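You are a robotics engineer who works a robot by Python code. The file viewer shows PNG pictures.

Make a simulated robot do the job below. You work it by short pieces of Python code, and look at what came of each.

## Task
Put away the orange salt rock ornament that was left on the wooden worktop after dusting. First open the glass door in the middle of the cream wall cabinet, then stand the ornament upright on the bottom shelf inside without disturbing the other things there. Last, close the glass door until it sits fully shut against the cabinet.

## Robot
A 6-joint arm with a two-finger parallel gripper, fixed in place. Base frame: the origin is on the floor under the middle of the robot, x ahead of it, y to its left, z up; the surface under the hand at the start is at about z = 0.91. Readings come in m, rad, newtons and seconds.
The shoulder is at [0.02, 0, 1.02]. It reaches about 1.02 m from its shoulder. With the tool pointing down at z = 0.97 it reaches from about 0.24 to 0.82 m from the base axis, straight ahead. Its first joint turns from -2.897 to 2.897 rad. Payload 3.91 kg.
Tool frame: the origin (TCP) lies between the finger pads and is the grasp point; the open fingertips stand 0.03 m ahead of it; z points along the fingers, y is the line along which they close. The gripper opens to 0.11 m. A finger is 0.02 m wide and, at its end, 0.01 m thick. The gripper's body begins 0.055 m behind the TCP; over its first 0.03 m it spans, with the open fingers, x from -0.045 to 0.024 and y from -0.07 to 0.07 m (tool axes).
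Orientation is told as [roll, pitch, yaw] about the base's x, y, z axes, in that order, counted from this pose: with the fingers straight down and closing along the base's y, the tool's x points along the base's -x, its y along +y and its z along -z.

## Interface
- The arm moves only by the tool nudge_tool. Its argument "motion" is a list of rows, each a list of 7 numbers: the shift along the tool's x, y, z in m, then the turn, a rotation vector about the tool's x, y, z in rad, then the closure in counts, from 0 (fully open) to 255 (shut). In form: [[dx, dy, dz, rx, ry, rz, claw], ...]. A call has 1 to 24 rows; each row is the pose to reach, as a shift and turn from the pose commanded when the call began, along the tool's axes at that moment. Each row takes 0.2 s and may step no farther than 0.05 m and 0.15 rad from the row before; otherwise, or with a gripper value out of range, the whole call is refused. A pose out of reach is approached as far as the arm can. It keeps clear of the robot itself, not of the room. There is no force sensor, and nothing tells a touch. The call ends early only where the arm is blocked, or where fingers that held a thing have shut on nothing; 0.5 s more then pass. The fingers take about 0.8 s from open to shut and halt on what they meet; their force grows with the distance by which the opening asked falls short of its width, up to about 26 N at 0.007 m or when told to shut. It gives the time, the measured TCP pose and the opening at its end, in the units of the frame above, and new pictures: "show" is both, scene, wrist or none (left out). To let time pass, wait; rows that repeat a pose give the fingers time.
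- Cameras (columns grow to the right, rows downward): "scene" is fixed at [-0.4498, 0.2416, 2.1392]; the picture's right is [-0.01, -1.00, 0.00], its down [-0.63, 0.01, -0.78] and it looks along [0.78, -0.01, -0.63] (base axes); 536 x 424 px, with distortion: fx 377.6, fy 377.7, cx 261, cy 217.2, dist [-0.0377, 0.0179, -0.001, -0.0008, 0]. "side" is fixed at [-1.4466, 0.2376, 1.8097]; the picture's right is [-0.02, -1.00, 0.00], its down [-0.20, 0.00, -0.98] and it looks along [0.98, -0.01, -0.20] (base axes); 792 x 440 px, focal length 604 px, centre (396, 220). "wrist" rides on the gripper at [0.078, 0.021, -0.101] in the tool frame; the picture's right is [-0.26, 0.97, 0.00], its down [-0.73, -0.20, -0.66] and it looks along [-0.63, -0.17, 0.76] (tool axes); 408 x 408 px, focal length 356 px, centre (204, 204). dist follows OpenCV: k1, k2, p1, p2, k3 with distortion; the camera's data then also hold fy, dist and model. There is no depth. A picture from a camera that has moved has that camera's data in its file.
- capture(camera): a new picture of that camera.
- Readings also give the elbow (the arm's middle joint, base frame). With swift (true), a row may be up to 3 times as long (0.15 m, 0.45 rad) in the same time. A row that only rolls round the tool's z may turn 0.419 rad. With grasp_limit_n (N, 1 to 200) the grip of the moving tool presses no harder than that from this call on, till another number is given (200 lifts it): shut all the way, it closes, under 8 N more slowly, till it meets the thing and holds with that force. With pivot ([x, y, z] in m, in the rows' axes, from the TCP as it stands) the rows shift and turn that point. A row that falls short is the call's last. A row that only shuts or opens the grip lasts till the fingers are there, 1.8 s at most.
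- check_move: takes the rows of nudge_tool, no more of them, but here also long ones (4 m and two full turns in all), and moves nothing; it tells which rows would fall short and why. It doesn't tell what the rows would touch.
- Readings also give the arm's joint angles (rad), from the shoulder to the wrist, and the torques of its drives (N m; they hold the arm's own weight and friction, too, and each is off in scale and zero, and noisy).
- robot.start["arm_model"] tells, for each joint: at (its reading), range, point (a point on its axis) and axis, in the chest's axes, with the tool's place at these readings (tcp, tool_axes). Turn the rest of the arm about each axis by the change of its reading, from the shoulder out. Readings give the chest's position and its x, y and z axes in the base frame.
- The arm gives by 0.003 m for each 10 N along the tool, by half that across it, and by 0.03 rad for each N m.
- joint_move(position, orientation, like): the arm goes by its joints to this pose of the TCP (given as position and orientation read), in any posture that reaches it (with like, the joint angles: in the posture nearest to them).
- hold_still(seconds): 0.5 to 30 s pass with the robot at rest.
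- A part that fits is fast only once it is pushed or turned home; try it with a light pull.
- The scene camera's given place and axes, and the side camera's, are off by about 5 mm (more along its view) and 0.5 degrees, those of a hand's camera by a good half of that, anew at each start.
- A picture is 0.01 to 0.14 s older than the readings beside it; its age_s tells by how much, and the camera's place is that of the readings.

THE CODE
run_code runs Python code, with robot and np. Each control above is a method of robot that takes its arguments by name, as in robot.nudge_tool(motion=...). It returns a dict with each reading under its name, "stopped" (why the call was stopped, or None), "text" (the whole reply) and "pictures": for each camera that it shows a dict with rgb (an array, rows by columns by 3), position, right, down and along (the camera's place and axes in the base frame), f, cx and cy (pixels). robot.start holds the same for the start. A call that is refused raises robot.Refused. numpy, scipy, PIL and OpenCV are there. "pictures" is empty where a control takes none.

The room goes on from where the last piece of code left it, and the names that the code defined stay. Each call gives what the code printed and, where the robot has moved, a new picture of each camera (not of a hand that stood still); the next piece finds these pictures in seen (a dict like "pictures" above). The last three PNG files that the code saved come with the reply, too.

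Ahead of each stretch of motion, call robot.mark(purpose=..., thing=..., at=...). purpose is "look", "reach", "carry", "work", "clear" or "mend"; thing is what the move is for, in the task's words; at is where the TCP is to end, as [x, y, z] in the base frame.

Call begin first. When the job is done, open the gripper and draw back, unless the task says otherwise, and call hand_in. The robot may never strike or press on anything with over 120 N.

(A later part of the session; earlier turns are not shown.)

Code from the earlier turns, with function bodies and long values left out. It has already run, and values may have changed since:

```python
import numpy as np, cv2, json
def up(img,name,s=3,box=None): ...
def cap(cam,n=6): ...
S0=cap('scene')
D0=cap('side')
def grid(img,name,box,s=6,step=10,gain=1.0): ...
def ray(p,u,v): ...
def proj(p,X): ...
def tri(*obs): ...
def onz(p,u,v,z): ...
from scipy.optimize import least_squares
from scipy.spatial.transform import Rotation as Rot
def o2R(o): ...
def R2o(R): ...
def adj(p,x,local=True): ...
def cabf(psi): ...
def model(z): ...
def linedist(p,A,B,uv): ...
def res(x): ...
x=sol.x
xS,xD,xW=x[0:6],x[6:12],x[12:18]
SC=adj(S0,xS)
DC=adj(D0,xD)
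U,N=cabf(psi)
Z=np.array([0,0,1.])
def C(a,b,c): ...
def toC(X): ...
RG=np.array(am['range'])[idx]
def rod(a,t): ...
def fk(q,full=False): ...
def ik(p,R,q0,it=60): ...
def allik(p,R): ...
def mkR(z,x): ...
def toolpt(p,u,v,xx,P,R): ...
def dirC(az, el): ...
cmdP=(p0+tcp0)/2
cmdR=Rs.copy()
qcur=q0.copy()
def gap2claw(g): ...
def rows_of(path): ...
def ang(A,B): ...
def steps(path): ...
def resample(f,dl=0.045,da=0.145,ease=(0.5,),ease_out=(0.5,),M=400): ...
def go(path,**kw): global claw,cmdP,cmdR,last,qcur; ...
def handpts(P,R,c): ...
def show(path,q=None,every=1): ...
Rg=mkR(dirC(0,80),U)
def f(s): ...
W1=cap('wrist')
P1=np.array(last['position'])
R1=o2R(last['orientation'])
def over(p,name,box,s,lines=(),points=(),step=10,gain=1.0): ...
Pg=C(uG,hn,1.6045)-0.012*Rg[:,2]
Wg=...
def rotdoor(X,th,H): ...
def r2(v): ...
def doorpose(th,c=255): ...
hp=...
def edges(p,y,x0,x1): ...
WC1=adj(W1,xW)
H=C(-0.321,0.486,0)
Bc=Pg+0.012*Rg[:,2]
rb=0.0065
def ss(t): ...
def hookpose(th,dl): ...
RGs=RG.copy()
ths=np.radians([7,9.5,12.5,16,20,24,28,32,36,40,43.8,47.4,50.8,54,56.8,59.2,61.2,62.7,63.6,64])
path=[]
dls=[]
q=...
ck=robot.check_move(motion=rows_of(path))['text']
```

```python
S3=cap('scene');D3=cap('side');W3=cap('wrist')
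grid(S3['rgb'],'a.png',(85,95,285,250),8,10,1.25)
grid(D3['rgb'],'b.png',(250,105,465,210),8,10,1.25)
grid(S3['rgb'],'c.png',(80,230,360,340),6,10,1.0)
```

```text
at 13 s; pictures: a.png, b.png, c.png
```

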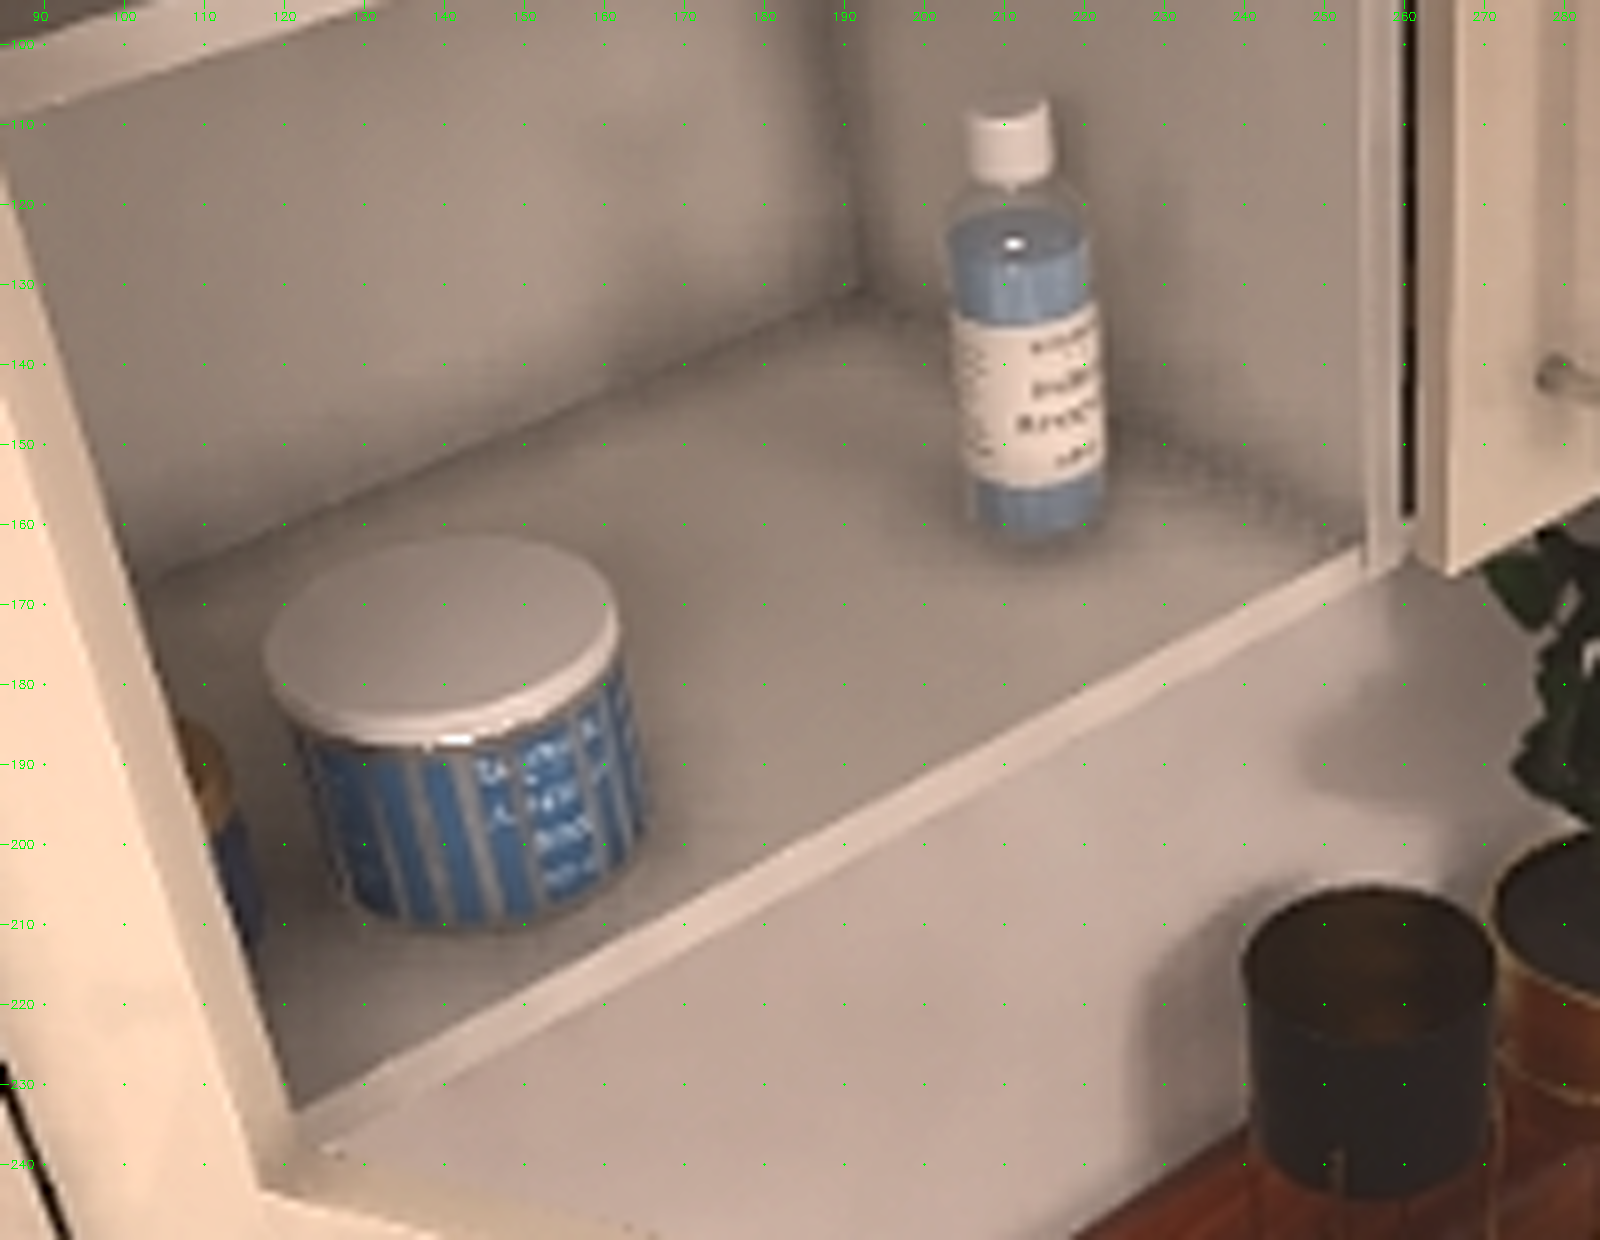

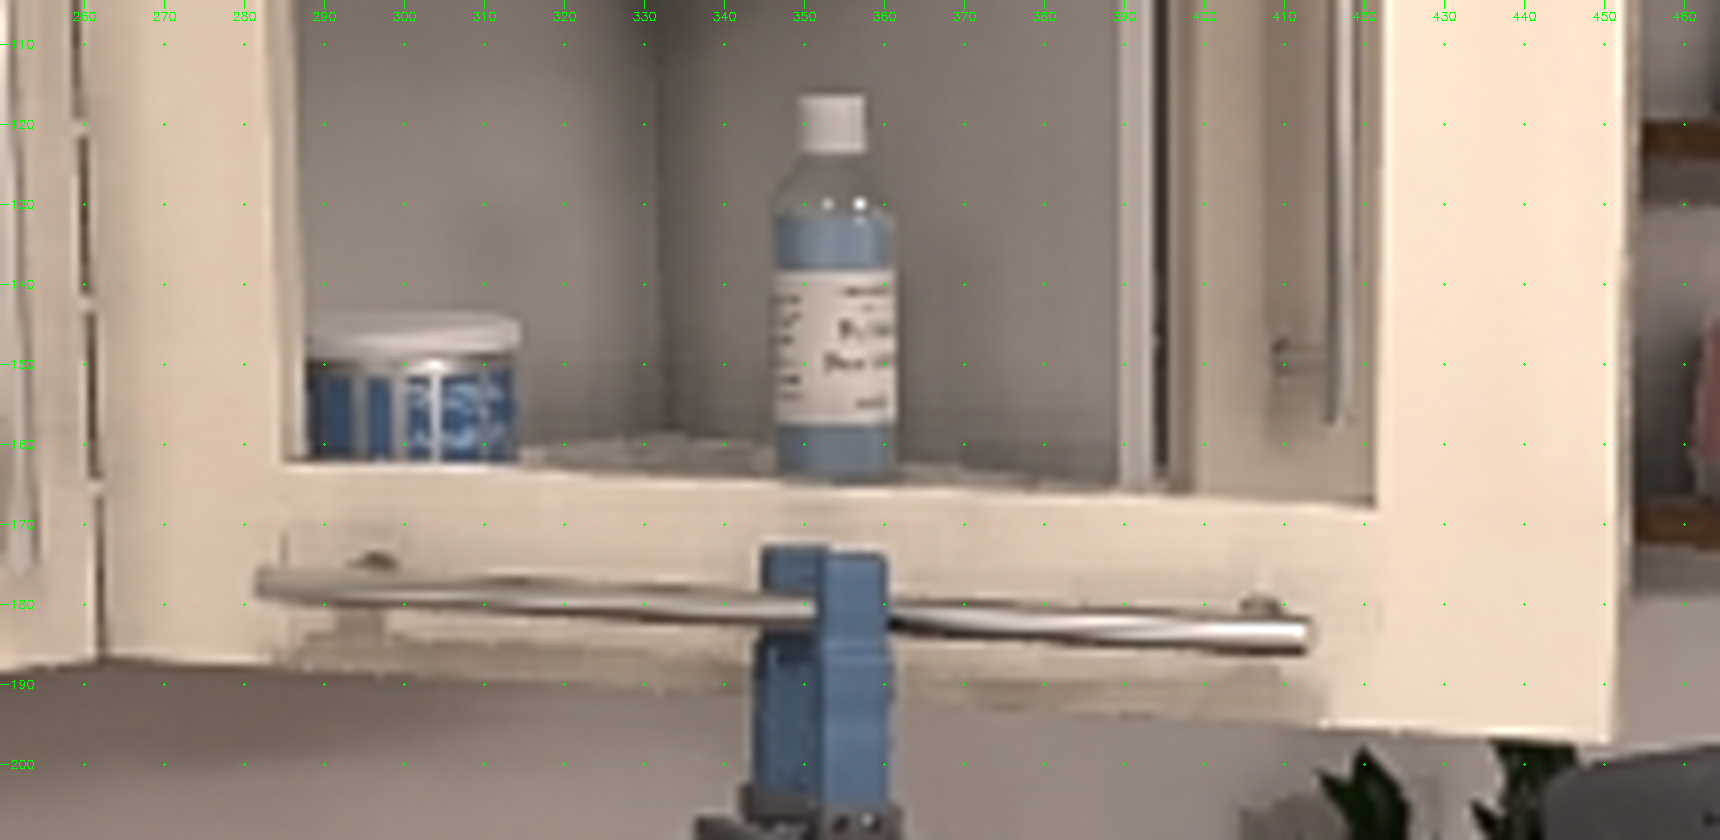

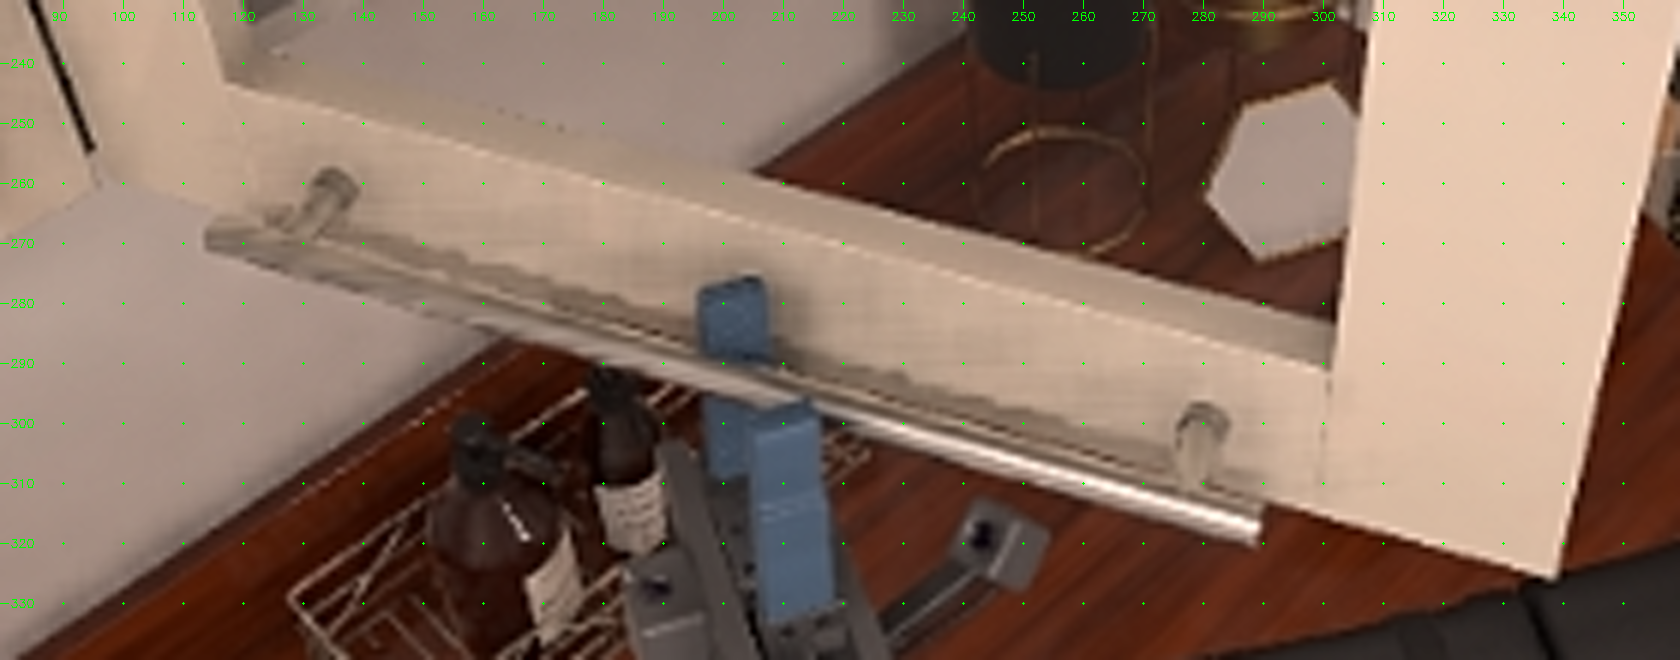

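```python
P3=(np.array(last['position'])+fk(qcur)[0])/2;R3=o2R(last['orientation'])
op={'doorBL':((96.2,258.7),(262,186.5)),'doorBR':((338.8,326),(451.2,197)),'winBL':((117,243.2),(285,162.2)),'winBR':((301.3,291.3),(421.5,167.8)),
'hL':((114,268.3),(281.8,177)),'hR':((289.7,316.7),(412.8,184)),'postL':((135.3,260.7),(296,175.8)),'postR':((280,300),(407,181.5))}
def res2(y):
    r=list(res(y[:-3])); cams={'S':adj(S0,y[0:6]),'D':adj(D0,y[6:12])}; w1=adj(W1,y[12:18])
    u,n=cabf(y[18]); M=model(y[18:34]); Hh=y[-3]*u+y[-2]*n
    for k in op:
        X=rotdoor(M[k],y[-1],Hh); s=0.8
        r+=list((proj(cams['S'],X)-op[k][0])/s)+list((proj(cams['D'],X)-op[k][1])/s)
    for uv in [(189.5,20),(197.3,50),(210.3,100)]: r.append(linedist(w1,M['hL'],M['hR'],uv)/1.5)
    for uv in [(268.6,20),(272.5,50),(279.2,100)]: r.append(linedist(w1,M['doorBL'],M['doorBR'],uv)/1.5)
    r+=list((proj(w1,P1+R1@[0.01,0,0.03])-(193.7,129.3))/2)
    r+=list((proj(cams['S'],P1+R1@[0,0,0.03])-(214.8,224))/0.6)+list((proj(cams['D'],P1+R1@[0,0,0.03])-(354.3,192))/0.6)
    r+=list((proj(cams['S'],P3+R3@[0,0,0.03])-(205.5,288))/0.8)+list((proj(cams['D'],P3+R3@[0,0,0.03])-(352.5,173.4))/0.6)
    return np.array(r)
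sol2=least_squares(res2,np.r_[x,-0.322,0.486,1.12],x_scale=0.01); y=sol2.x
sd=np.sqrt(np.diag(np.linalg.inv(sol2.jac.T@sol2.jac))); print(sol2.cost,len(sol2.fun)); print(y[:18].reshape(3,6))
print({nme:(round(float(a),4),round(float(b),4)) for nme,a,b in zip('psi,n0,uL,uR,zb,fw,zw,hn,hl,hr,hz,pl,pr'.split(','),y[18:34],sd[18:34])}); print(y[-3:],sd[-3:],y[34:40])
xS,xD,xW=y[0:6],y[6:12],y[12:18]; cabz=y[18:34].copy(); SC=adj(S0,xS); DC=adj(D0,xD); U,N=cabf(cabz[0]); H=C(y[-3],y[-2],0); thO=y[-1]; M0=model(cabz)
def onn(p,u,v,nn):
    o,d=ray(p,u,v); return o+d*(nn-o@N)/(d@N)
WC1=adj(W1,xW); zb=cabz[4]
print('carcass front',[toC(onz(WC1,a,b,zb)) for a,b in [(317,20),(321,100),(327,230)]])
print('lower edge',[toC(onz(SC,a,b,zb)) for a,b in [(170,212.5),(200,196.5),(240,175.3)]])
for nn in (0.503,0.506): print('top edge',[toC(onn(SC,a,b,nn)) for a,b in [(121.5,233.5),(170,207),(200,191.2),(254.5,162.3)]])
print('corner',toC(tri((SC,192,131),(DC,332.7,158.3))[0]))
print('bottle top',toC(tri((SC,210.5,108),(DC,353.5,116.5))[0]),'bottom front',toC(tri((SC,214,163),(DC,354,164.8))[0]))
print('jar',toC(tri((SC,139.7,172.7),(DC,298.5,144.8))[0]),toC(tri((SC,141.5,186.8),(DC,303.7,150.2))[0]))
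print('upper shelf',toC(tri((SC,249,57),(DC,385,77))[0]))
print('orn',toC(tri((SC,247.2,364),(DC,379.2,381))[0]),toC(tri((SC,245,355),(DC,378,365.3))[0]),toC(tri((SC,247.3,381.2),(DC,379.3,404.3))[0]))
```

```text
25.825947580555187 167
[[ 0.0017 -0.      0.0058 -0.0075  0.005   0.0017]
 [-0.0026  0.0013 -0.007  -0.0022 -0.0037 -0.0013]
 [ 0.0013 -0.0004 -0.0005  0.0005  0.0043 -0.0008]]
{'psi': (0.7826, 0.0034), 'n0': (0.4807, 0.0009), 'uL': (-0.3263, 0.0016), 'uR': (0.1813, 0.0022), 'zb': (1.5729, 0.001), 'fw': (0.0712, 0.0007), 'zw': (1.6379, 0.0011), 'hn': (0.4473, 0.0008), 'hl': (-0.2458, 0.0017), 'hr': (0.0999, 0.0021), 'hz': (1.6033, 0.001), 'pl': (-0.2222, 0.0019), 'pr': (0.0743, 0.0021)}
[-0.3228  0.4835  1.1277] [0.0025 0.0011 0.0048] [0.6702 0.0951 0.9104 0.6939 0.0284 0.9103]
carcass front [array([-0.0287,  0.5036,  1.5729]), array([-0.0703,  0.5036,  1.5729]), array([-0.1746,  0.5033,  1.5729])]
lower edge [array([-0.1271,  0.5019,  1.5729]), array([-0.0358,  0.5014,  1.5729]), array([0.1023, 0.5003, 1.5729])]
top edge [array([-0.2531,  0.503 ,  1.585 ]), array([-0.1237,  0.503 ,  1.5871]), array([-0.0327,  0.503 ,  1.5869]), array([0.1614, 0.503 , 1.5875])]
top edge [array([-0.252 ,  0.506 ,  1.5825]), array([-0.122 ,  0.506 ,  1.5846]), array([-0.0306,  0.506 ,  1.5844]), array([0.1643, 0.506 , 1.5849])]
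corner [0.1595 0.7826 1.5871]
bottle top [0.0969 0.5981 1.738 ] bottom front [0.0805 0.5813 1.5872]
jar [-0.1471  0.5657  1.6656] [-0.1667  0.5223  1.6556]
upper shelf [0.1798 0.5381 1.8606]
orn [-0.0417  0.3428  0.9698] [-0.042   0.3492  1.0182] [-0.0621  0.3224  0.9098]
at 13 s; pictures: none, as the robot has not moved
```

```python
from scipy.special import comb
def bez(Q,s):
    Q=np.array(Q); n=len(Q)-1; return sum(comb(n,i)*s**i*(1-s)**(n-i)*Q[i] for i in range(n+1))
def dense(P,R,c):
    g=0.11*(1-c/255)/2
    F=[[sx*0.01,sy*(g+t*(0.01 if z>0.003 else 0.016)),z] for sx in(-1,1) for sy in(-1,1) for t in(0,1) for z in np.linspace(-0.05,0.03,9)]
    B=[[xx,yy,zz] for xx in(-0.045,-0.01,0.024) for yy in np.linspace(-0.07,0.07,8) for zz in(-0.055,-0.085,-0.115)]+[[0.10,yy,zz] for yy in (0,0.045) for zz in(-0.09,-0.125)]
    return P+np.array(F+B)@R.T
def cyl(X,u,n,r,z0,z1):
    dr=np.hypot(X[:,0]-u,X[:,1]-n)-r; dz=np.maximum(z0-X[:,2],X[:,2]-z1); return np.where((dr<0)&(dz<0),np.maximum(dr,dz),np.hypot(np.maximum(dr,0),np.maximum(dz,0)))
def boxd(X,lo,hi):
    d=np.maximum(np.array(lo)-X,X-np.array(hi)); return np.linalg.norm(np.maximum(d,0),axis=1)+np.minimum(d.max(1),0)
def clear(path,q=None,th=None,ornat=None,held=None):
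    q=qcur.copy() if q is None else q; th=thO if th is None else th; out={}; B=np.stack([U,N,Z],1)
    for i,(P,R,c) in enumerate(path):
        q,e=ik(P,R,q); ps=fk(q,True)[2]
        Xw=dense(P,R,c); rad=np.zeros(len(Xw))
        arm=np.array([ps[2]]+[ps[3]+(ps[4]-ps[3])*t for t in np.linspace(0,1,10)]+[ps[4]+(P-ps[4])*t for t in(0.2,0.4)])
        Xw=np.r_[Xw,arm]; rad=np.r_[rad,[0.08]+[0.055]*10+[0.045]*2]
        if held is not None: Xw=np.r_[Xw,P+held@R.T]; rad=np.r_[rad,np.zeros(len(held))]
        X=Xw@B; Xd=(H+(Xw-H)@rod(Z,th).T)@B
        D={'top':X[:,2]-0.91,'door':boxd(Xd,[-0.326,0.48,1.573],[0.182,0.5,2.3]),'bar':boxd(Xd,[-0.246,0.441,1.597],[0.1,0.454,1.61]),'shelf':boxd(X,[-0.62,0.503,1.573],[0.48,0.8,1.588]),
        'cabR':boxd(X,[0.161,0.48,1.573],[0.48,0.8,2.3]),'hR':cyl(X,0.235,0.447,0.007,1.6,1.98),'cabL':boxd(X,[-0.62,0.48,1.573],[-0.31,0.8,2.3]),'hL':cyl(X,-0.378,0.447,0.007,1.6,1.98),'upper':boxd(X,[-0.31,0.51,1.86],[0.16,0.8,1.88]),
        'jar':cyl(X,-0.147,0.566,0.05,1.588,1.667),'bottle':cyl(X,0.097,0.598,0.025,1.588,1.74),'basket':boxd(X,[-0.25,0.6,0.9],[0.1,0.78,1.14]),'pots':boxd(X,[0.29,0.5,0.9],[0.7,0.8,1.45]),'books':boxd(X,[-0.9,0.4,0.9],[-0.49,0.8,1.25]),'head':boxd(X,[-0.195,-0.14,1.48],[-0.01,-0.005,1.6])}
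        if ornat is not None: D['orn']=cyl(X,ornat[0],ornat[1],0.037,ornat[2],ornat[2]+0.115)
        for k,d in D.items():
            m=float((d-rad).min())
            if k not in out or m<out[k][0]: out[k]=(round(m,3),i)
    print({k:v for k,v in out.items() if v[0]<0.12})
ornC=np.array([-0.0415,0.345,0.91])
Rp=mkR(dirC(-70,-10),Z); Pp=C(ornC[0],ornC[1],0.972)
Ppp=Pp-0.10*Rp[:,2]+0.025*Z
qpp,e=ik(Ppp,Rp,[-0.2,0.5,2.2,-1.8,-1.5,-2.8]); print(qpp,e)
A=cmdP.copy();RA=cmdR.copy(); dn=-RA[:,2]*0.5-Z*0.5
qd,_=ik(A+0.065*dn,RA,qcur); qd2,_=ik(A+0.15*dn,RA,qcur)
qp2,_=ik(Ppp-0.04*Rp[:,2]+0.08*Z,Rp,qpp)
def f(s):
    P,R=fk(bez([qd,qd2,qp2,qpp],s)); return P,R,153*(1-ss((s-0.2)/0.5))
pathA=[(A+d*dn,RA,153) for d in(0.01,0.032,0.065)]+resample(f,ease=(),ease_out=(0.7,0.3),da=0.148,dl=0.048)
print(len(pathA),steps(pathA)); show(pathA); clear(pathA[2:],ornat=ornC)
print(robot.check_move(motion=rows_of(pathA[:24]))['text'])
```

```text
[-0.0005  0.4386  2.1896 -2.0329 -1.6226 -2.6787] 8.083051031827624e-09
20 (np.float64(0.04692648736526934), np.float64(0.14468039663023005))
0 [-0.242  0.223  1.583] q [-1.73 -0.06  1.71  0.09 -1.69 -2.92] e0.000 z 1.448-1.616 wrist [-0.26  0.21  1.38] elb [ 0.06 -0.02  1.44] 153
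1 [-0.243  0.223  1.561] q [-1.73 -0.05  1.75  0.09 -1.75 -2.92] e0.000 z 1.426-1.594 wrist [-0.26  0.21  1.36] elb [ 0.06 -0.02  1.44] 153
2 [-0.245  0.222  1.528] q [-1.73 -0.03  1.82  0.1  -1.84 -2.91] e0.000 z 1.393-1.561 wrist [-0.26  0.21  1.32] elb [ 0.05 -0.01  1.44] 153
3 [-0.25   0.238  1.492] q [-1.64  0.01  1.87 -0.01 -1.89 -2.89] e0.000 z 1.368-1.523 wrist [-0.25  0.24  1.29] elb [ 0.03 -0.    1.44] 153
4 [-0.249  0.257  1.469] q [-1.53  0.04  1.91 -0.15 -1.9  -2.86] e0.000 z 1.348-1.504 wrist [-0.22  0.27  1.27] elb [0.02 0.   1.44] 152
5 [-0.245  0.277  1.446] q [-1.41  0.06  1.93 -0.3  -1.9  -2.83] e0.000 z 1.317-1.484 wrist [-0.19  0.3   1.25] elb [0.02 0.01 1.44] 144
6 [-0.236  0.299  1.42 ] q [-1.28  0.09  1.95 -0.44 -1.9  -2.8 ] e0.000 z 1.286-1.462 wrist [-0.15  0.32  1.23] elb [0.01 0.02 1.44] 128
7 [-0.224  0.32   1.393] q [-1.16  0.11  1.97 -0.59 -1.9  -2.77] e0.000 z 1.256-1.437 wrist [-0.12  0.34  1.22] elb [0.01 0.03 1.44] 109
8 [-0.206  0.34   1.362] q [-1.04  0.13  1.99 -0.74 -1.89 -2.74] e0.000 z 1.227-1.409 wrist [-0.07  0.35  1.21] elb [0.01 0.04 1.44] 88
9 [-0.184  0.358  1.33 ] q [-0.92  0.15  2.01 -0.88 -1.88 -2.72] e0.000 z 1.199-1.378 wrist [-0.03  0.36  1.19] elb [0.01 0.05 1.44] 67
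10 [-0.158  0.373  1.296] q [-0.79  0.17  2.03 -1.03 -1.86 -2.7 ] e0.000 z 1.172-1.344 wrist [0.01 0.36 1.18] elb [0.01 0.06 1.44] 47
11 [-0.129  0.383  1.261] q [-0.67  0.2   2.04 -1.18 -1.85 -2.67] e0.000 z 1.146-1.317 wrist [0.05 0.36 1.17] elb [0.02 0.07 1.44] 29
12 [-0.097  0.387  1.227] q [-0.56  0.22  2.06 -1.32 -1.83 -2.66] e0.000 z 1.123-1.297 wrist [0.09 0.35 1.15] elb [0.03 0.07 1.44] 14
13 [-0.065  0.386  1.192] q [-0.45  0.24  2.08 -1.45 -1.81 -2.64] e0.000 z 1.101-1.276 wrist [0.13 0.34 1.14] elb [0.04 0.08 1.44] 4
14 [-0.034  0.38   1.158] q [-0.34  0.27  2.09 -1.58 -1.79 -2.63] e0.000 z 1.081-1.253 wrist [0.16 0.32 1.13] elb [0.05 0.09 1.43] 0
15 [-0.003  0.368  1.125] q [-0.23  0.29  2.11 -1.71 -1.76 -2.62] e0.000 z 1.061-1.227 wrist [0.19 0.3  1.11] elb [0.06 0.09 1.43] 0
16 [0.024 0.35  1.091] q [-0.13  0.33  2.13 -1.84 -1.73 -2.61] e0.000 z 1.039-1.201 wrist [0.22 0.28 1.1 ] elb [0.08 0.1  1.43] 0
17 [0.047 0.329 1.056] q [-0.04  0.37  2.15 -1.96 -1.69 -2.62] e0.000 z 1.014-1.172 wrist [0.24 0.26 1.08] elb [0.1  0.1  1.42] 0
18 [0.054 0.314 1.028] q [ 0.    0.41  2.18 -2.03 -1.65 -2.65] e0.000 z 0.992-1.147 wrist [0.24 0.24 1.06] elb [0.11 0.11 1.42] 0
19 [0.051 0.311 1.014] q [-0.    0.44  2.19 -2.03 -1.62 -2.68] e0.000 z 0.980-1.135 wrist [0.24 0.24 1.05] elb [0.12 0.12 1.41] 0
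{'top': (0.07, 17), 'door': (0.019, 0), 'bar': (0.038, 0), 'head': (-0.031, 3), 'orn': (0.037, 15)}
every row is in reach
at 13 s; pictures: scene, wrist, side
```

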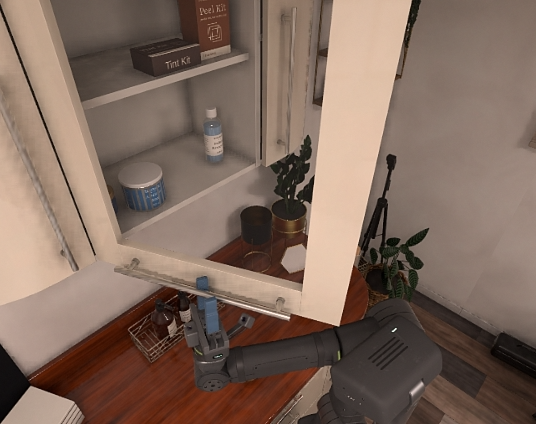

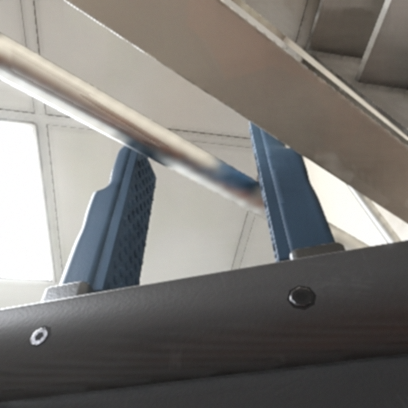

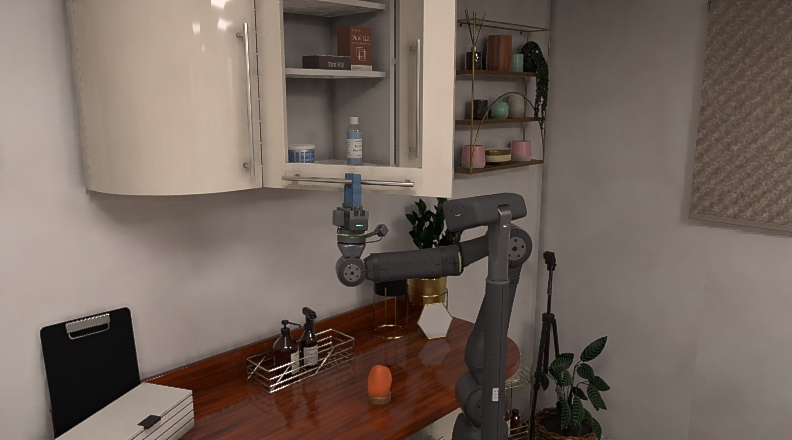

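```python
robot.mark(purpose='reach',thing='orange salt rock ornament',at=[float(v) for v in Pp])
r=go(pathA)
S4=cap('scene');D4=cap('side');W4=cap('wrist')
circ=lambda u,n,z,r:[C(u+r*np.cos(a),n+r*np.sin(a),z) for a in np.linspace(0,2*np.pi,24)]
over(adj(W4,xW),'a.png',(0,0,408,310),4,[(C(*ornC),C(*ornC)+0.115*Z)],circ(*ornC,0.032)+circ(ornC[0],ornC[1],0.972,0.036),20)
```

```text
stopped: None | t 17.4 posC [0.0495 0.3111 1.0132] errC [-0.0016 -0.0002 -0.0012] rotErrC [-0.001   0.0022 -0.0029] gap 0.1085 
 q [ 0.     0.44   2.194 -2.03  -1.62  -2.681] tau [  0.33 -12.83  -3.41   0.42  -0.95   0.02]
at 17 s; pictures: scene, wrist, side, a.png
```

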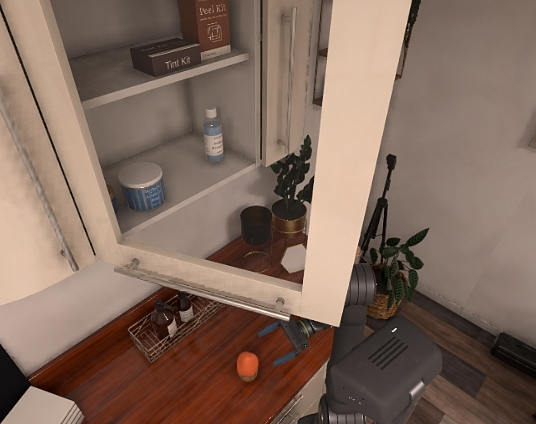

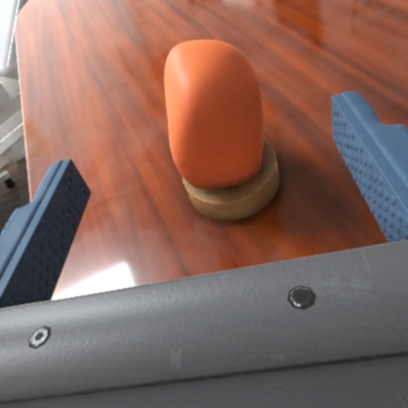

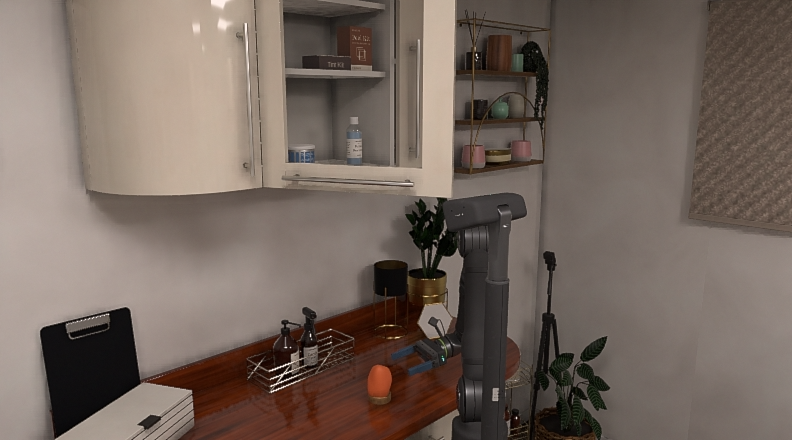

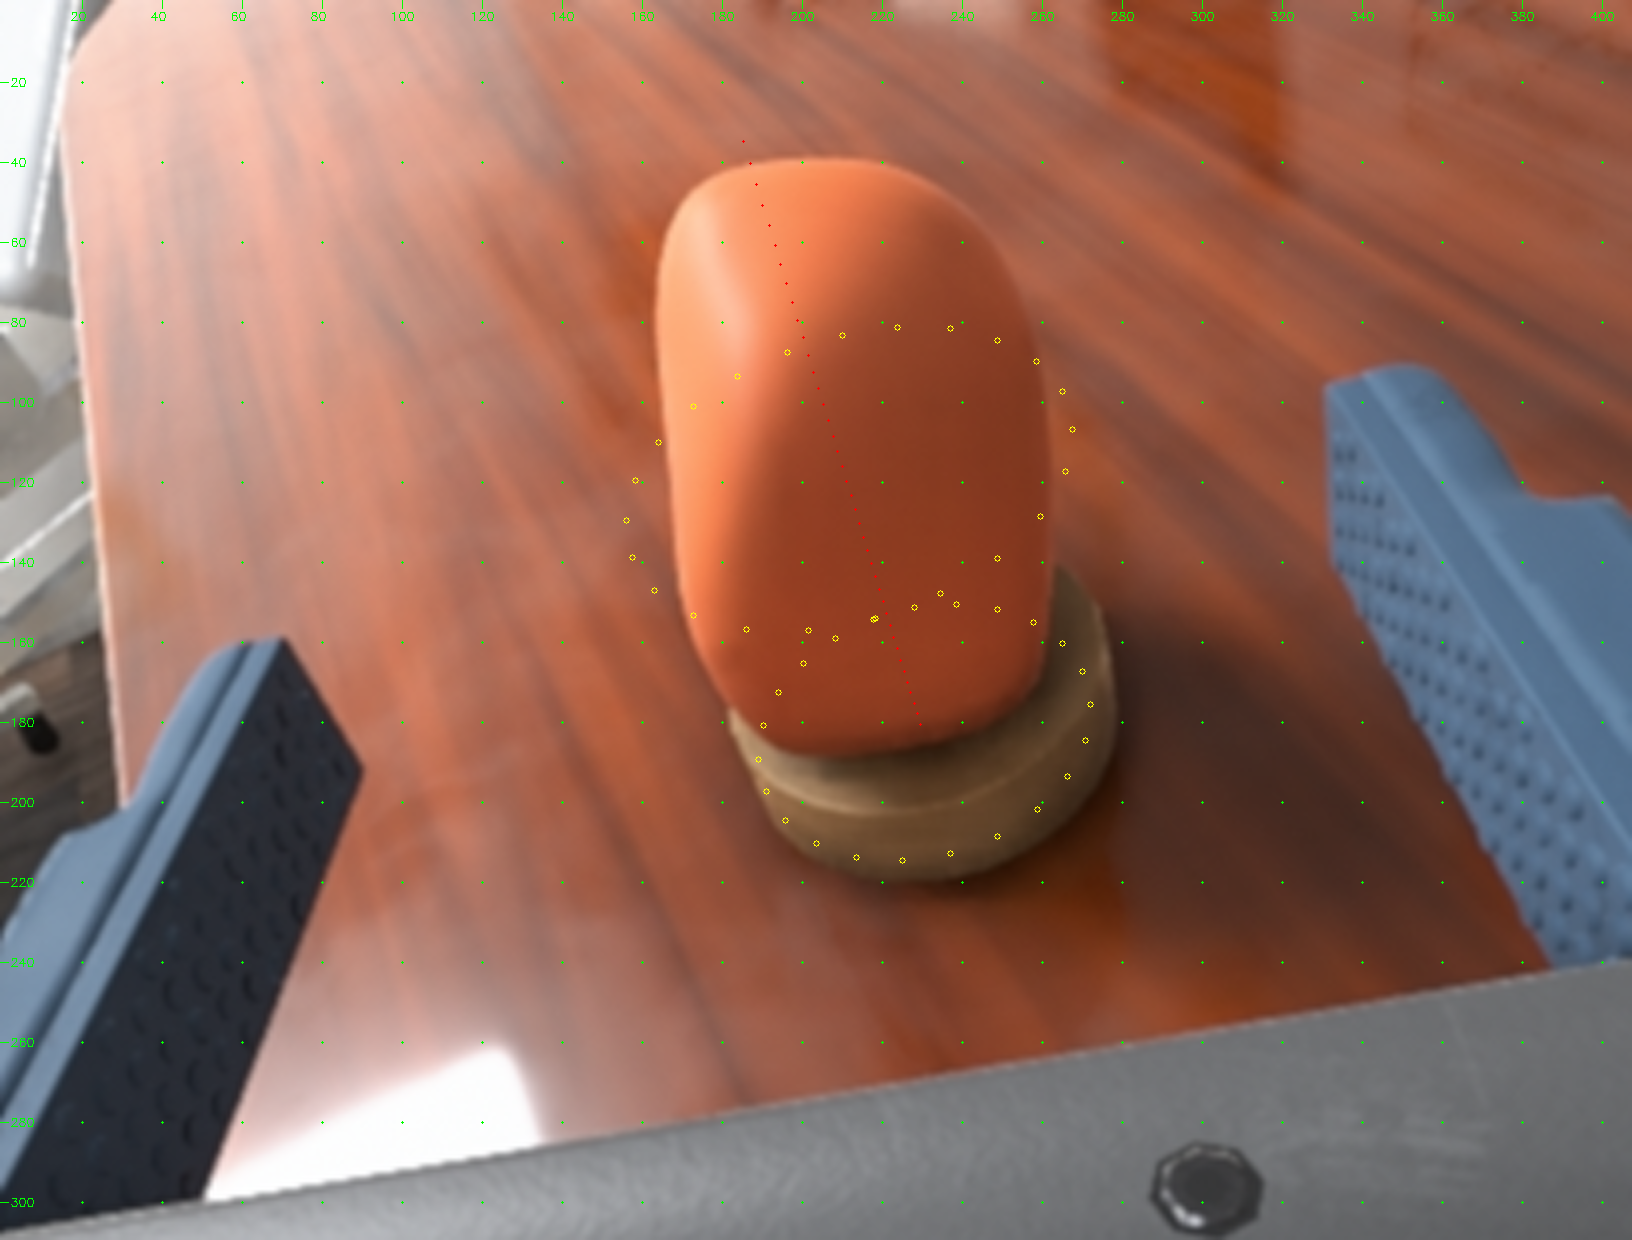

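```python
WC4=adj(W4,xW); a=dirC(-70,0); yv=Rp[:,1]; O=C(*ornC)
def onpl(p,u,v,X0,nn):
    o,d=ray(p,u,v); return o+d*((X0-o)@nn)/(d@nn)
for uv in [(172,49),(165,62),(163.3,80),(165.3,100),(167,120),(168.5,140),(173,160),(182,177),(235,48),(249,62),(257,80),(261.5,100),(262.5,120),(262.7,140),(261.5,160)]:
    X=onpl(WC4,*uv,O,a); print(uv,'y %.4f z %.4f'%((X-O)@yv,X[2]))
B=np.array([toC(onz(WC4,*uv,0.91))[:2] for uv in [(193,205),(205,215),(225,220),(245,217),(262,208),(273,196),(278,182)]])
s=least_squares(lambda v:np.linalg.norm(B-v[:2],axis=1)-v[2],[-0.04,0.345,0.035]); print(s.x,s.fun)
```

```text
(172, 49) y -0.0090 z 1.0197
(165, 62) y -0.0150 z 1.0138
(163.3, 80) y -0.0196 z 1.0038
(165.3, 100) y -0.0229 z 0.9909
(167, 120) y -0.0268 z 0.9768
(168.5, 140) y -0.0312 z 0.9611
(173, 160) y -0.0341 z 0.9428
(182, 177) y -0.0333 z 0.9244
(235, 48) y 0.0235 z 1.0109
(249, 62) y 0.0295 z 1.0009
(257, 80) y 0.0323 z 0.9886
(261.5, 100) y 0.0330 z 0.9743
(262.5, 120) y 0.0317 z 0.9592
(262.7, 140) y 0.0296 z 0.9425
(261.5, 160) y 0.0264 z 0.9240
[-0.0378  0.3457  0.034 ] [ 0.0001 -0.0002  0.      0.0001  0.     -0.0001 -0.    ]
at 17 s; pictures: none, as the robot has not moved
```

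```python
from scipy.spatial.transform import Slerp
def slerp(A,B,s): return A@Rot.from_rotvec(s*Rot.from_matrix(A.T@B).as_rotvec()).as_matrix()
Rp=mkR(dirC(-70,-13),Z)@rod(Z,np.radians(6)); Pp=C(-0.0385,0.3454,0.9642)
A=cmdP.copy();RA=cmdR.copy(); mid=Pp-0.04*Rp[:,2]
path=[(bez([A,mid,Pp],s),slerp(RA,Rp,min(1,s*1.3)),0) for s in (0.12,0.32,0.55,0.77,0.93,1.0)]
print(steps(path)); show(path); clear(path,ornat=ornC)
robot.mark(purpose='reach',thing='orange salt rock ornament',at=[float(v) for v in Pp])
r=go(path+[(Pp,Rp,255)])
S5=cap('scene');D5=cap('side');W5=cap('wrist'); r5=r
grid(D5['rgb'],'a.png',(340,325,450,420),10,10,1.4)
grid(S5['rgb'],'b.png',(215,315,315,400),10,10,1.4)
```

```text
(np.float64(0.025800413586411226), np.float64(0.0350037984972315))
0 [0.039 0.316 1.005] q [-0.04  0.45  2.21 -2.   -1.58 -2.68] e0.000 z 0.970-1.126 wrist [0.23 0.25 1.04] elb [0.12 0.13 1.41] 0
1 [0.019 0.324 0.991] q [-0.11  0.48  2.23 -1.95 -1.53 -2.69] e0.000 z 0.955-1.114 wrist [0.21 0.25 1.03] elb [0.12 0.14 1.41] 0
2 [-0.002  0.332  0.979] q [-0.18  0.5   2.24 -1.89 -1.47 -2.68] e0.000 z 0.941-1.103 wrist [0.19 0.26 1.02] elb [0.11 0.16 1.4 ] 0
3 [-0.021  0.339  0.97 ] q [-0.25  0.52  2.25 -1.83 -1.43 -2.67] e0.000 z 0.932-1.095 wrist [0.17 0.27 1.02] elb [0.11 0.17 1.4 ] 0
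4 [-0.033  0.343  0.966] q [-0.29  0.53  2.26 -1.78 -1.41 -2.68] e0.000 z 0.927-1.091 wrist [0.15 0.28 1.01] elb [0.1  0.18 1.4 ] 0
5 [-0.038  0.345  0.964] q [-0.31  0.53  2.26 -1.77 -1.4  -2.69] e0.000 z 0.926-1.089 wrist [0.15 0.28 1.01] elb [0.1  0.18 1.4 ] 0
{'top': (0.016, 5), 'orn': (0.014, 5)}
stopped: None | t 20.6 posC [-0.039   0.3455  0.9641] errC [-0.0005  0.0001 -0.0001] rotErrC [-0.0009 -0.0009 -0.0028] gap 0.0606 
 q [-0.309  0.536  2.262 -1.766 -1.398 -2.69 ] tau [  0.15 -13.57  -1.63   0.13  -1.2   -0.08]
at 21 s; pictures: scene, wrist, side, a.png, b.png
```

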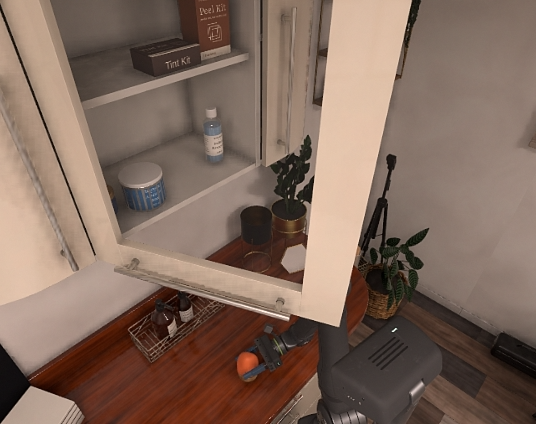

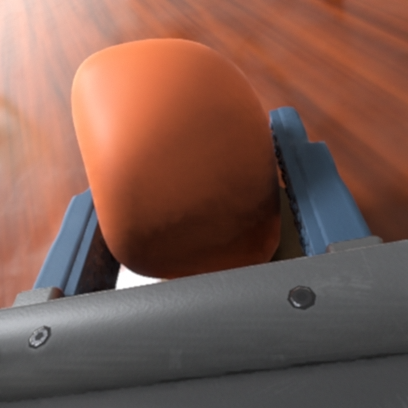

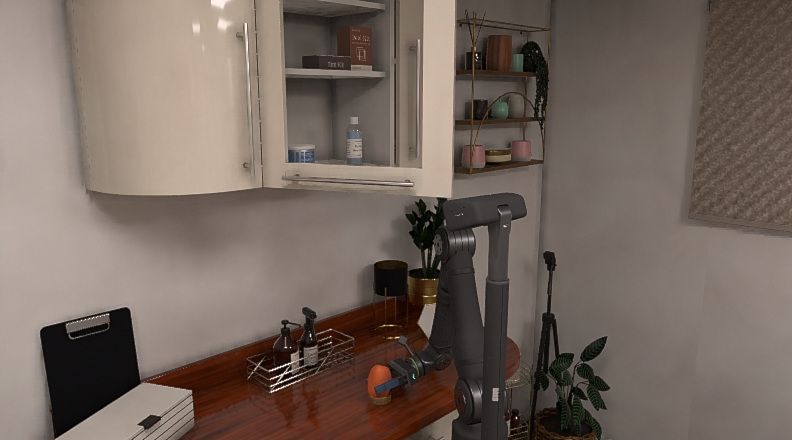

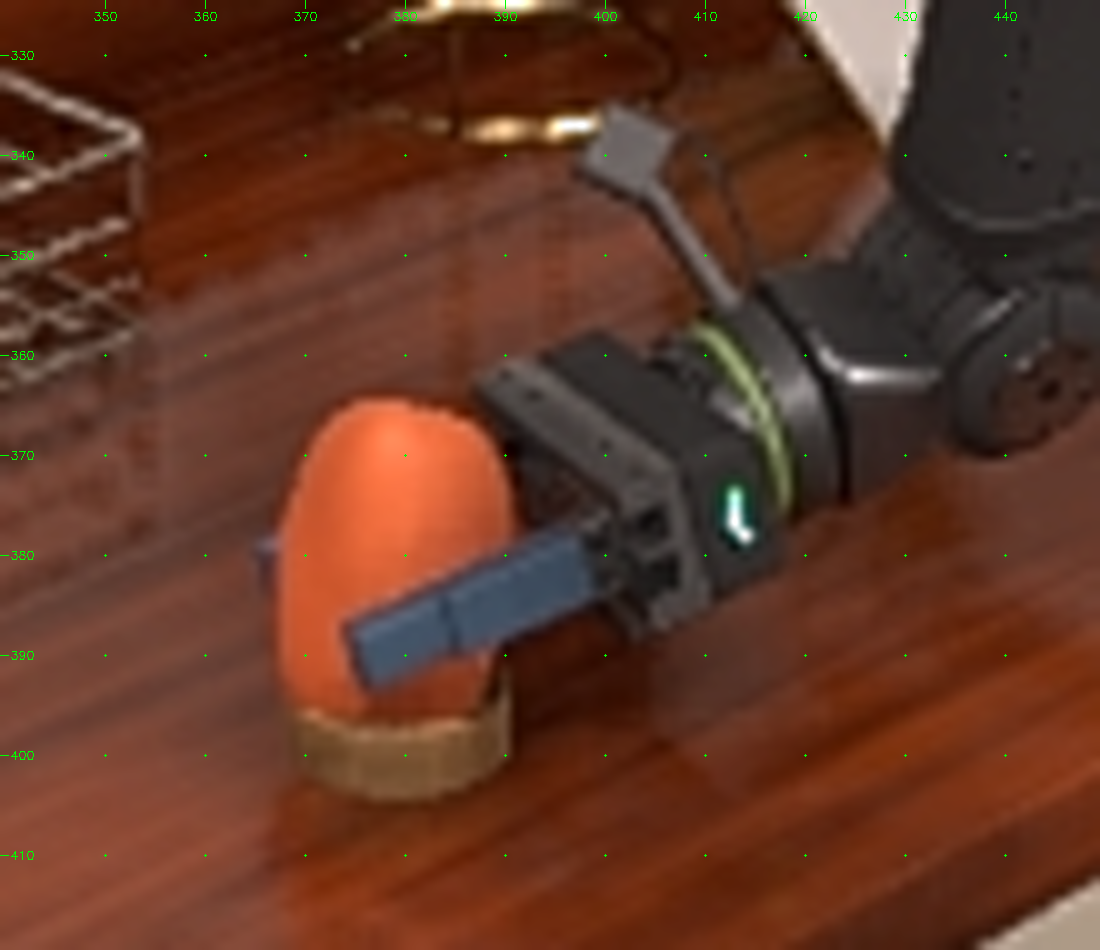

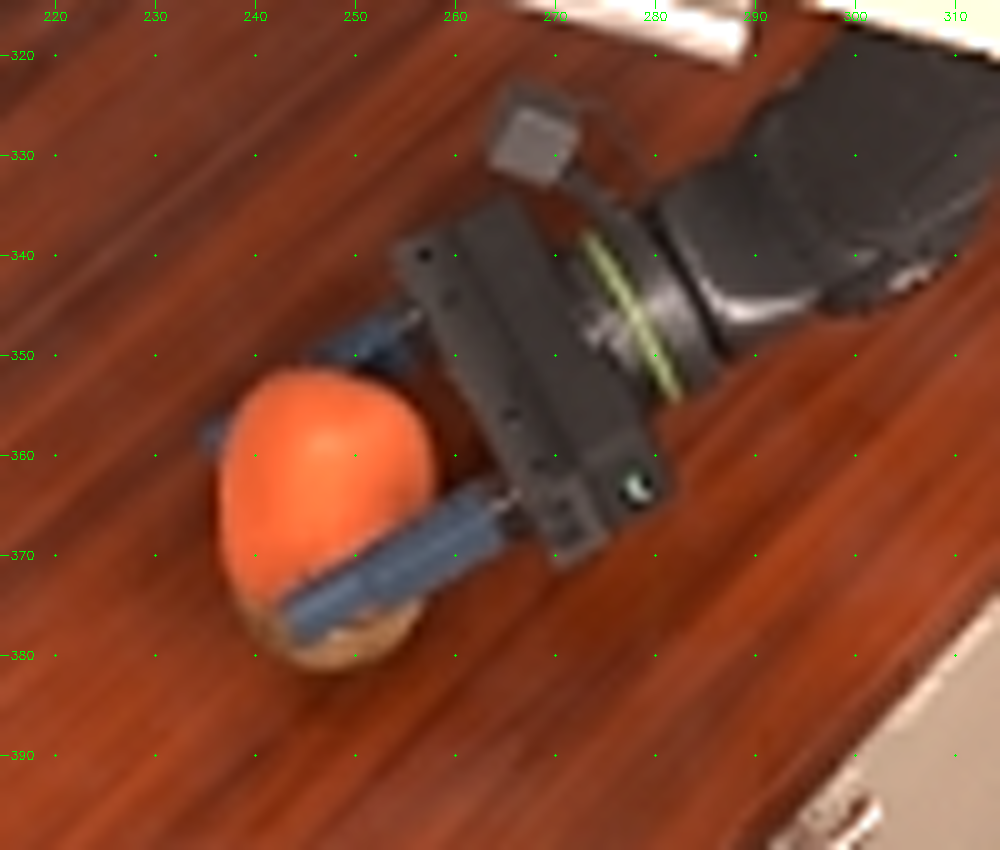

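```python
Pg5=np.array(r5['position']); Rg5=o2R(r5['orientation'])
held=np.array([Rp.T@(X-Pp) for z,rr in[(0.91,0.034),(0.93,0.036),(0.97,0.038),(1.0,0.034),(1.025,0.02)] for X in circ(-0.039,0.3455,z,rr)])
def Raz(az): return rod(Z,-np.radians(az+70))@Rp
azP=-15; Pl=C(-0.012,0.582,1.588+0.054); aP=dirC(azP,0)
Ppl=Pl-0.14*aP+0.028*Z
def f(s):
    return bez([Pp,Pp+0.22*Z,Ppl-0.05*aP-0.25*Z,Ppl-0.045*aP-0.0*Z,Ppl],s),Raz(-70+(azP+70)*ss((s-0.08)/0.92)),255
pathB=resample(f,dl=0.042,da=0.11,ease=(0.15,0.4,0.7),ease_out=(0.7,0.35))
pathC=[(Ppl+(Pl+0.01*Z-Ppl)*s,Raz(azP),255) for s in np.linspace(0.2,1,5)]+[(Pl,Raz(azP),gap2claw(0.092))]
print(len(pathB),steps(pathB)); q=show(pathB); clear(pathB,held=held); show(pathC,q); clear(pathC,q); clear(pathC[:-1],q,held=held)
print(robot.check_move(motion=rows_of(pathB))['text']); print(robot.check_move(motion=rows_of(pathB[::2]+pathC))['text'])
```

```text
20 (np.float64(0.04190387669507421), np.float64(0.08990009112448454))
0 [-0.038  0.345  0.97 ] q [-0.31  0.51  2.26 -1.77 -1.4  -2.67] e0.000 z 0.932-1.096 wrist [0.15 0.28 1.02] elb [0.1  0.17 1.4 ] 255
1 [-0.038  0.346  0.987] q [-0.31  0.46  2.26 -1.78 -1.42 -2.61] e0.000 z 0.949-1.112 wrist [0.15 0.28 1.03] elb [0.09 0.16 1.41] 255
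2 [-0.037  0.346  1.017] q [-0.31  0.36  2.25 -1.8  -1.44 -2.51] e0.000 z 0.978-1.142 wrist [0.15 0.28 1.06] elb [0.07 0.12 1.42] 255
3 [-0.034  0.349  1.058] q [-0.3   0.24  2.22 -1.81 -1.48 -2.36] e0.000 z 1.020-1.183 wrist [0.15 0.28 1.1 ] elb [0.05 0.08 1.44] 255
4 [-0.03   0.351  1.1  ] q [-0.29  0.14  2.18 -1.82 -1.51 -2.22] e0.000 z 1.062-1.225 wrist [0.16 0.28 1.15] elb [0.03 0.04 1.44] 255
5 [-0.025  0.355  1.141] q [-0.28  0.05  2.13 -1.82 -1.53 -2.08] e0.000 z 1.103-1.266 wrist [0.16 0.28 1.19] elb [0.01 0.01 1.44] 255
6 [-0.02   0.359  1.183] q [-0.27 -0.03  2.07 -1.81 -1.54 -1.95] e0.000 z 1.144-1.308 wrist [0.16 0.28 1.23] elb [-0.01 -0.02  1.44] 255
7 [-0.014  0.363  1.224] q [-0.26 -0.09  2.01 -1.8  -1.54 -1.82] e0.000 z 1.186-1.349 wrist [0.16 0.27 1.27] elb [-0.02 -0.04  1.44] 255
8 [-0.008  0.368  1.265] q [-0.25 -0.14  1.94 -1.79 -1.53 -1.69] e0.000 z 1.227-1.390 wrist [0.16 0.27 1.31] elb [-0.03 -0.06  1.43] 255
9 [-0.002  0.373  1.306] q [-0.24 -0.18  1.86 -1.79 -1.5  -1.57] e0.000 z 1.268-1.431 wrist [0.16 0.26 1.35] elb [-0.04 -0.07  1.43] 255
10 [0.004 0.378 1.348] q [-0.23 -0.21  1.78 -1.8  -1.47 -1.45] e0.000 z 1.309-1.473 wrist [0.16 0.26 1.39] elb [-0.05 -0.08  1.43] 255
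11 [0.01  0.383 1.389] q [-0.23 -0.23  1.69 -1.82 -1.42 -1.32] e0.000 z 1.350-1.514 wrist [0.16 0.25 1.43] elb [-0.05 -0.09  1.42] 255
12 [0.015 0.389 1.43 ] q [-0.24 -0.24  1.6  -1.85 -1.37 -1.2 ] e0.000 z 1.392-1.555 wrist [0.15 0.24 1.48] elb [-0.05 -0.1   1.42] 255
13 [0.019 0.394 1.471] q [-0.25 -0.24  1.49 -1.91 -1.32 -1.07] e0.000 z 1.433-1.596 wrist [0.15 0.24 1.52] elb [-0.05 -0.1   1.42] 255
14 [0.024 0.4   1.513] q [-0.28 -0.23  1.38 -1.98 -1.26 -0.93] e0.000 z 1.474-1.638 wrist [0.14 0.24 1.56] elb [-0.05 -0.09  1.42] 255
15 [0.027 0.406 1.554] q [-0.31 -0.21  1.25 -2.09 -1.21 -0.78] e0.000 z 1.515-1.679 wrist [0.13 0.23 1.6 ] elb [-0.04 -0.09  1.43] 255
16 [0.029 0.414 1.595] q [-0.36 -0.17  1.11 -2.23 -1.17 -0.61] e0.000 z 1.557-1.720 wrist [0.11 0.23 1.64] elb [-0.03 -0.08  1.43] 255
17 [0.029 0.424 1.636] q [-0.43 -0.12  0.95 -2.4  -1.16 -0.43] e0.000 z 1.597-1.761 wrist [0.1  0.24 1.68] elb [-0.01 -0.06  1.43] 255
18 [0.027 0.435 1.662] q [-0.49 -0.06  0.82 -2.53 -1.16 -0.31] e0.000 z 1.624-1.787 wrist [0.08 0.24 1.71] elb [-0.   -0.04  1.44] 255
19 [0.024 0.447 1.67 ] q [-0.53 -0.03  0.76 -2.59 -1.16 -0.26] e0.000 z 1.632-1.795 wrist [0.08 0.25 1.72] elb [ 0.   -0.03  1.44] 255
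{'top': (0.006, 0), 'door': (0.084, 18), 'shelf': (0.035, 19), 'cabR': (0.083, 19), 'bottle': (0.105, 19), 'head': (-0.039, 6)}
0 [0.017 0.474 1.666] q [-0.58  0.02  0.73 -2.64 -1.13 -0.24] e0.000 z 1.628-1.791 wrist [0.07 0.28 1.71] elb [ 0.01 -0.01  1.44] 255
1 [0.01  0.501 1.663] q [-0.62  0.07  0.7  -2.68 -1.1  -0.22] e0.000 z 1.624-1.788 wrist [0.06 0.31 1.71] elb [0.01 0.01 1.44] 255
2 [0.002 0.528 1.659] q [-0.66  0.12  0.65 -2.71 -1.08 -0.2 ] e0.000 z 1.621-1.784 wrist [0.05 0.33 1.71] elb [0.02 0.04 1.44] 255
3 [-0.005  0.555  1.656] q [-0.69  0.18  0.6  -2.74 -1.07 -0.18] e0.000 z 1.617-1.781 wrist [0.05 0.36 1.7 ] elb [0.02 0.06 1.44] 255
4 [-0.012  0.582  1.652] q [-0.71  0.25  0.54 -2.77 -1.06 -0.16] e0.000 z 1.614-1.777 wrist [0.04 0.39 1.7 ] elb [0.02 0.09 1.44] 255
5 [-0.012  0.582  1.642] q [-0.71  0.22  0.6  -2.76 -1.02 -0.18] e0.000 z 1.604-1.767 wrist [0.04 0.39 1.69] elb [0.02 0.08 1.44] 41
{'door': (0.09, 1), 'shelf': (0.016, 5), 'cabR': (0.069, 3), 'upper': (0.086, 4), 'jar': (0.025, 5), 'bottle': (0.022, 5), 'head': (-0.036, 0)}
{'door': (0.09, 1), 'shelf': (0.01, 4), 'cabR': (0.069, 3), 'upper': (0.086, 4), 'jar': (0.048, 4), 'bottle': (0.028, 4), 'head': (-0.036, 0)}
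would fall short: row 10, 11, 12, 13, 14, 15, 16, 17, 18, 19, 20 (row 10: the arm would meet the robot's body; short by 0.025 m and 0.035 rad; another posture of the arm reaches the last pose)
would fall short: row 6, 7, 8, 9, 10, 11, 12, 13, 14, 15, 16 (row 6: the arm would meet the robot's body; short by 0.067 m and 0.105 rad; another posture of the arm reaches the last pose)
at 21 s; pictures: scene, wrist, side
```

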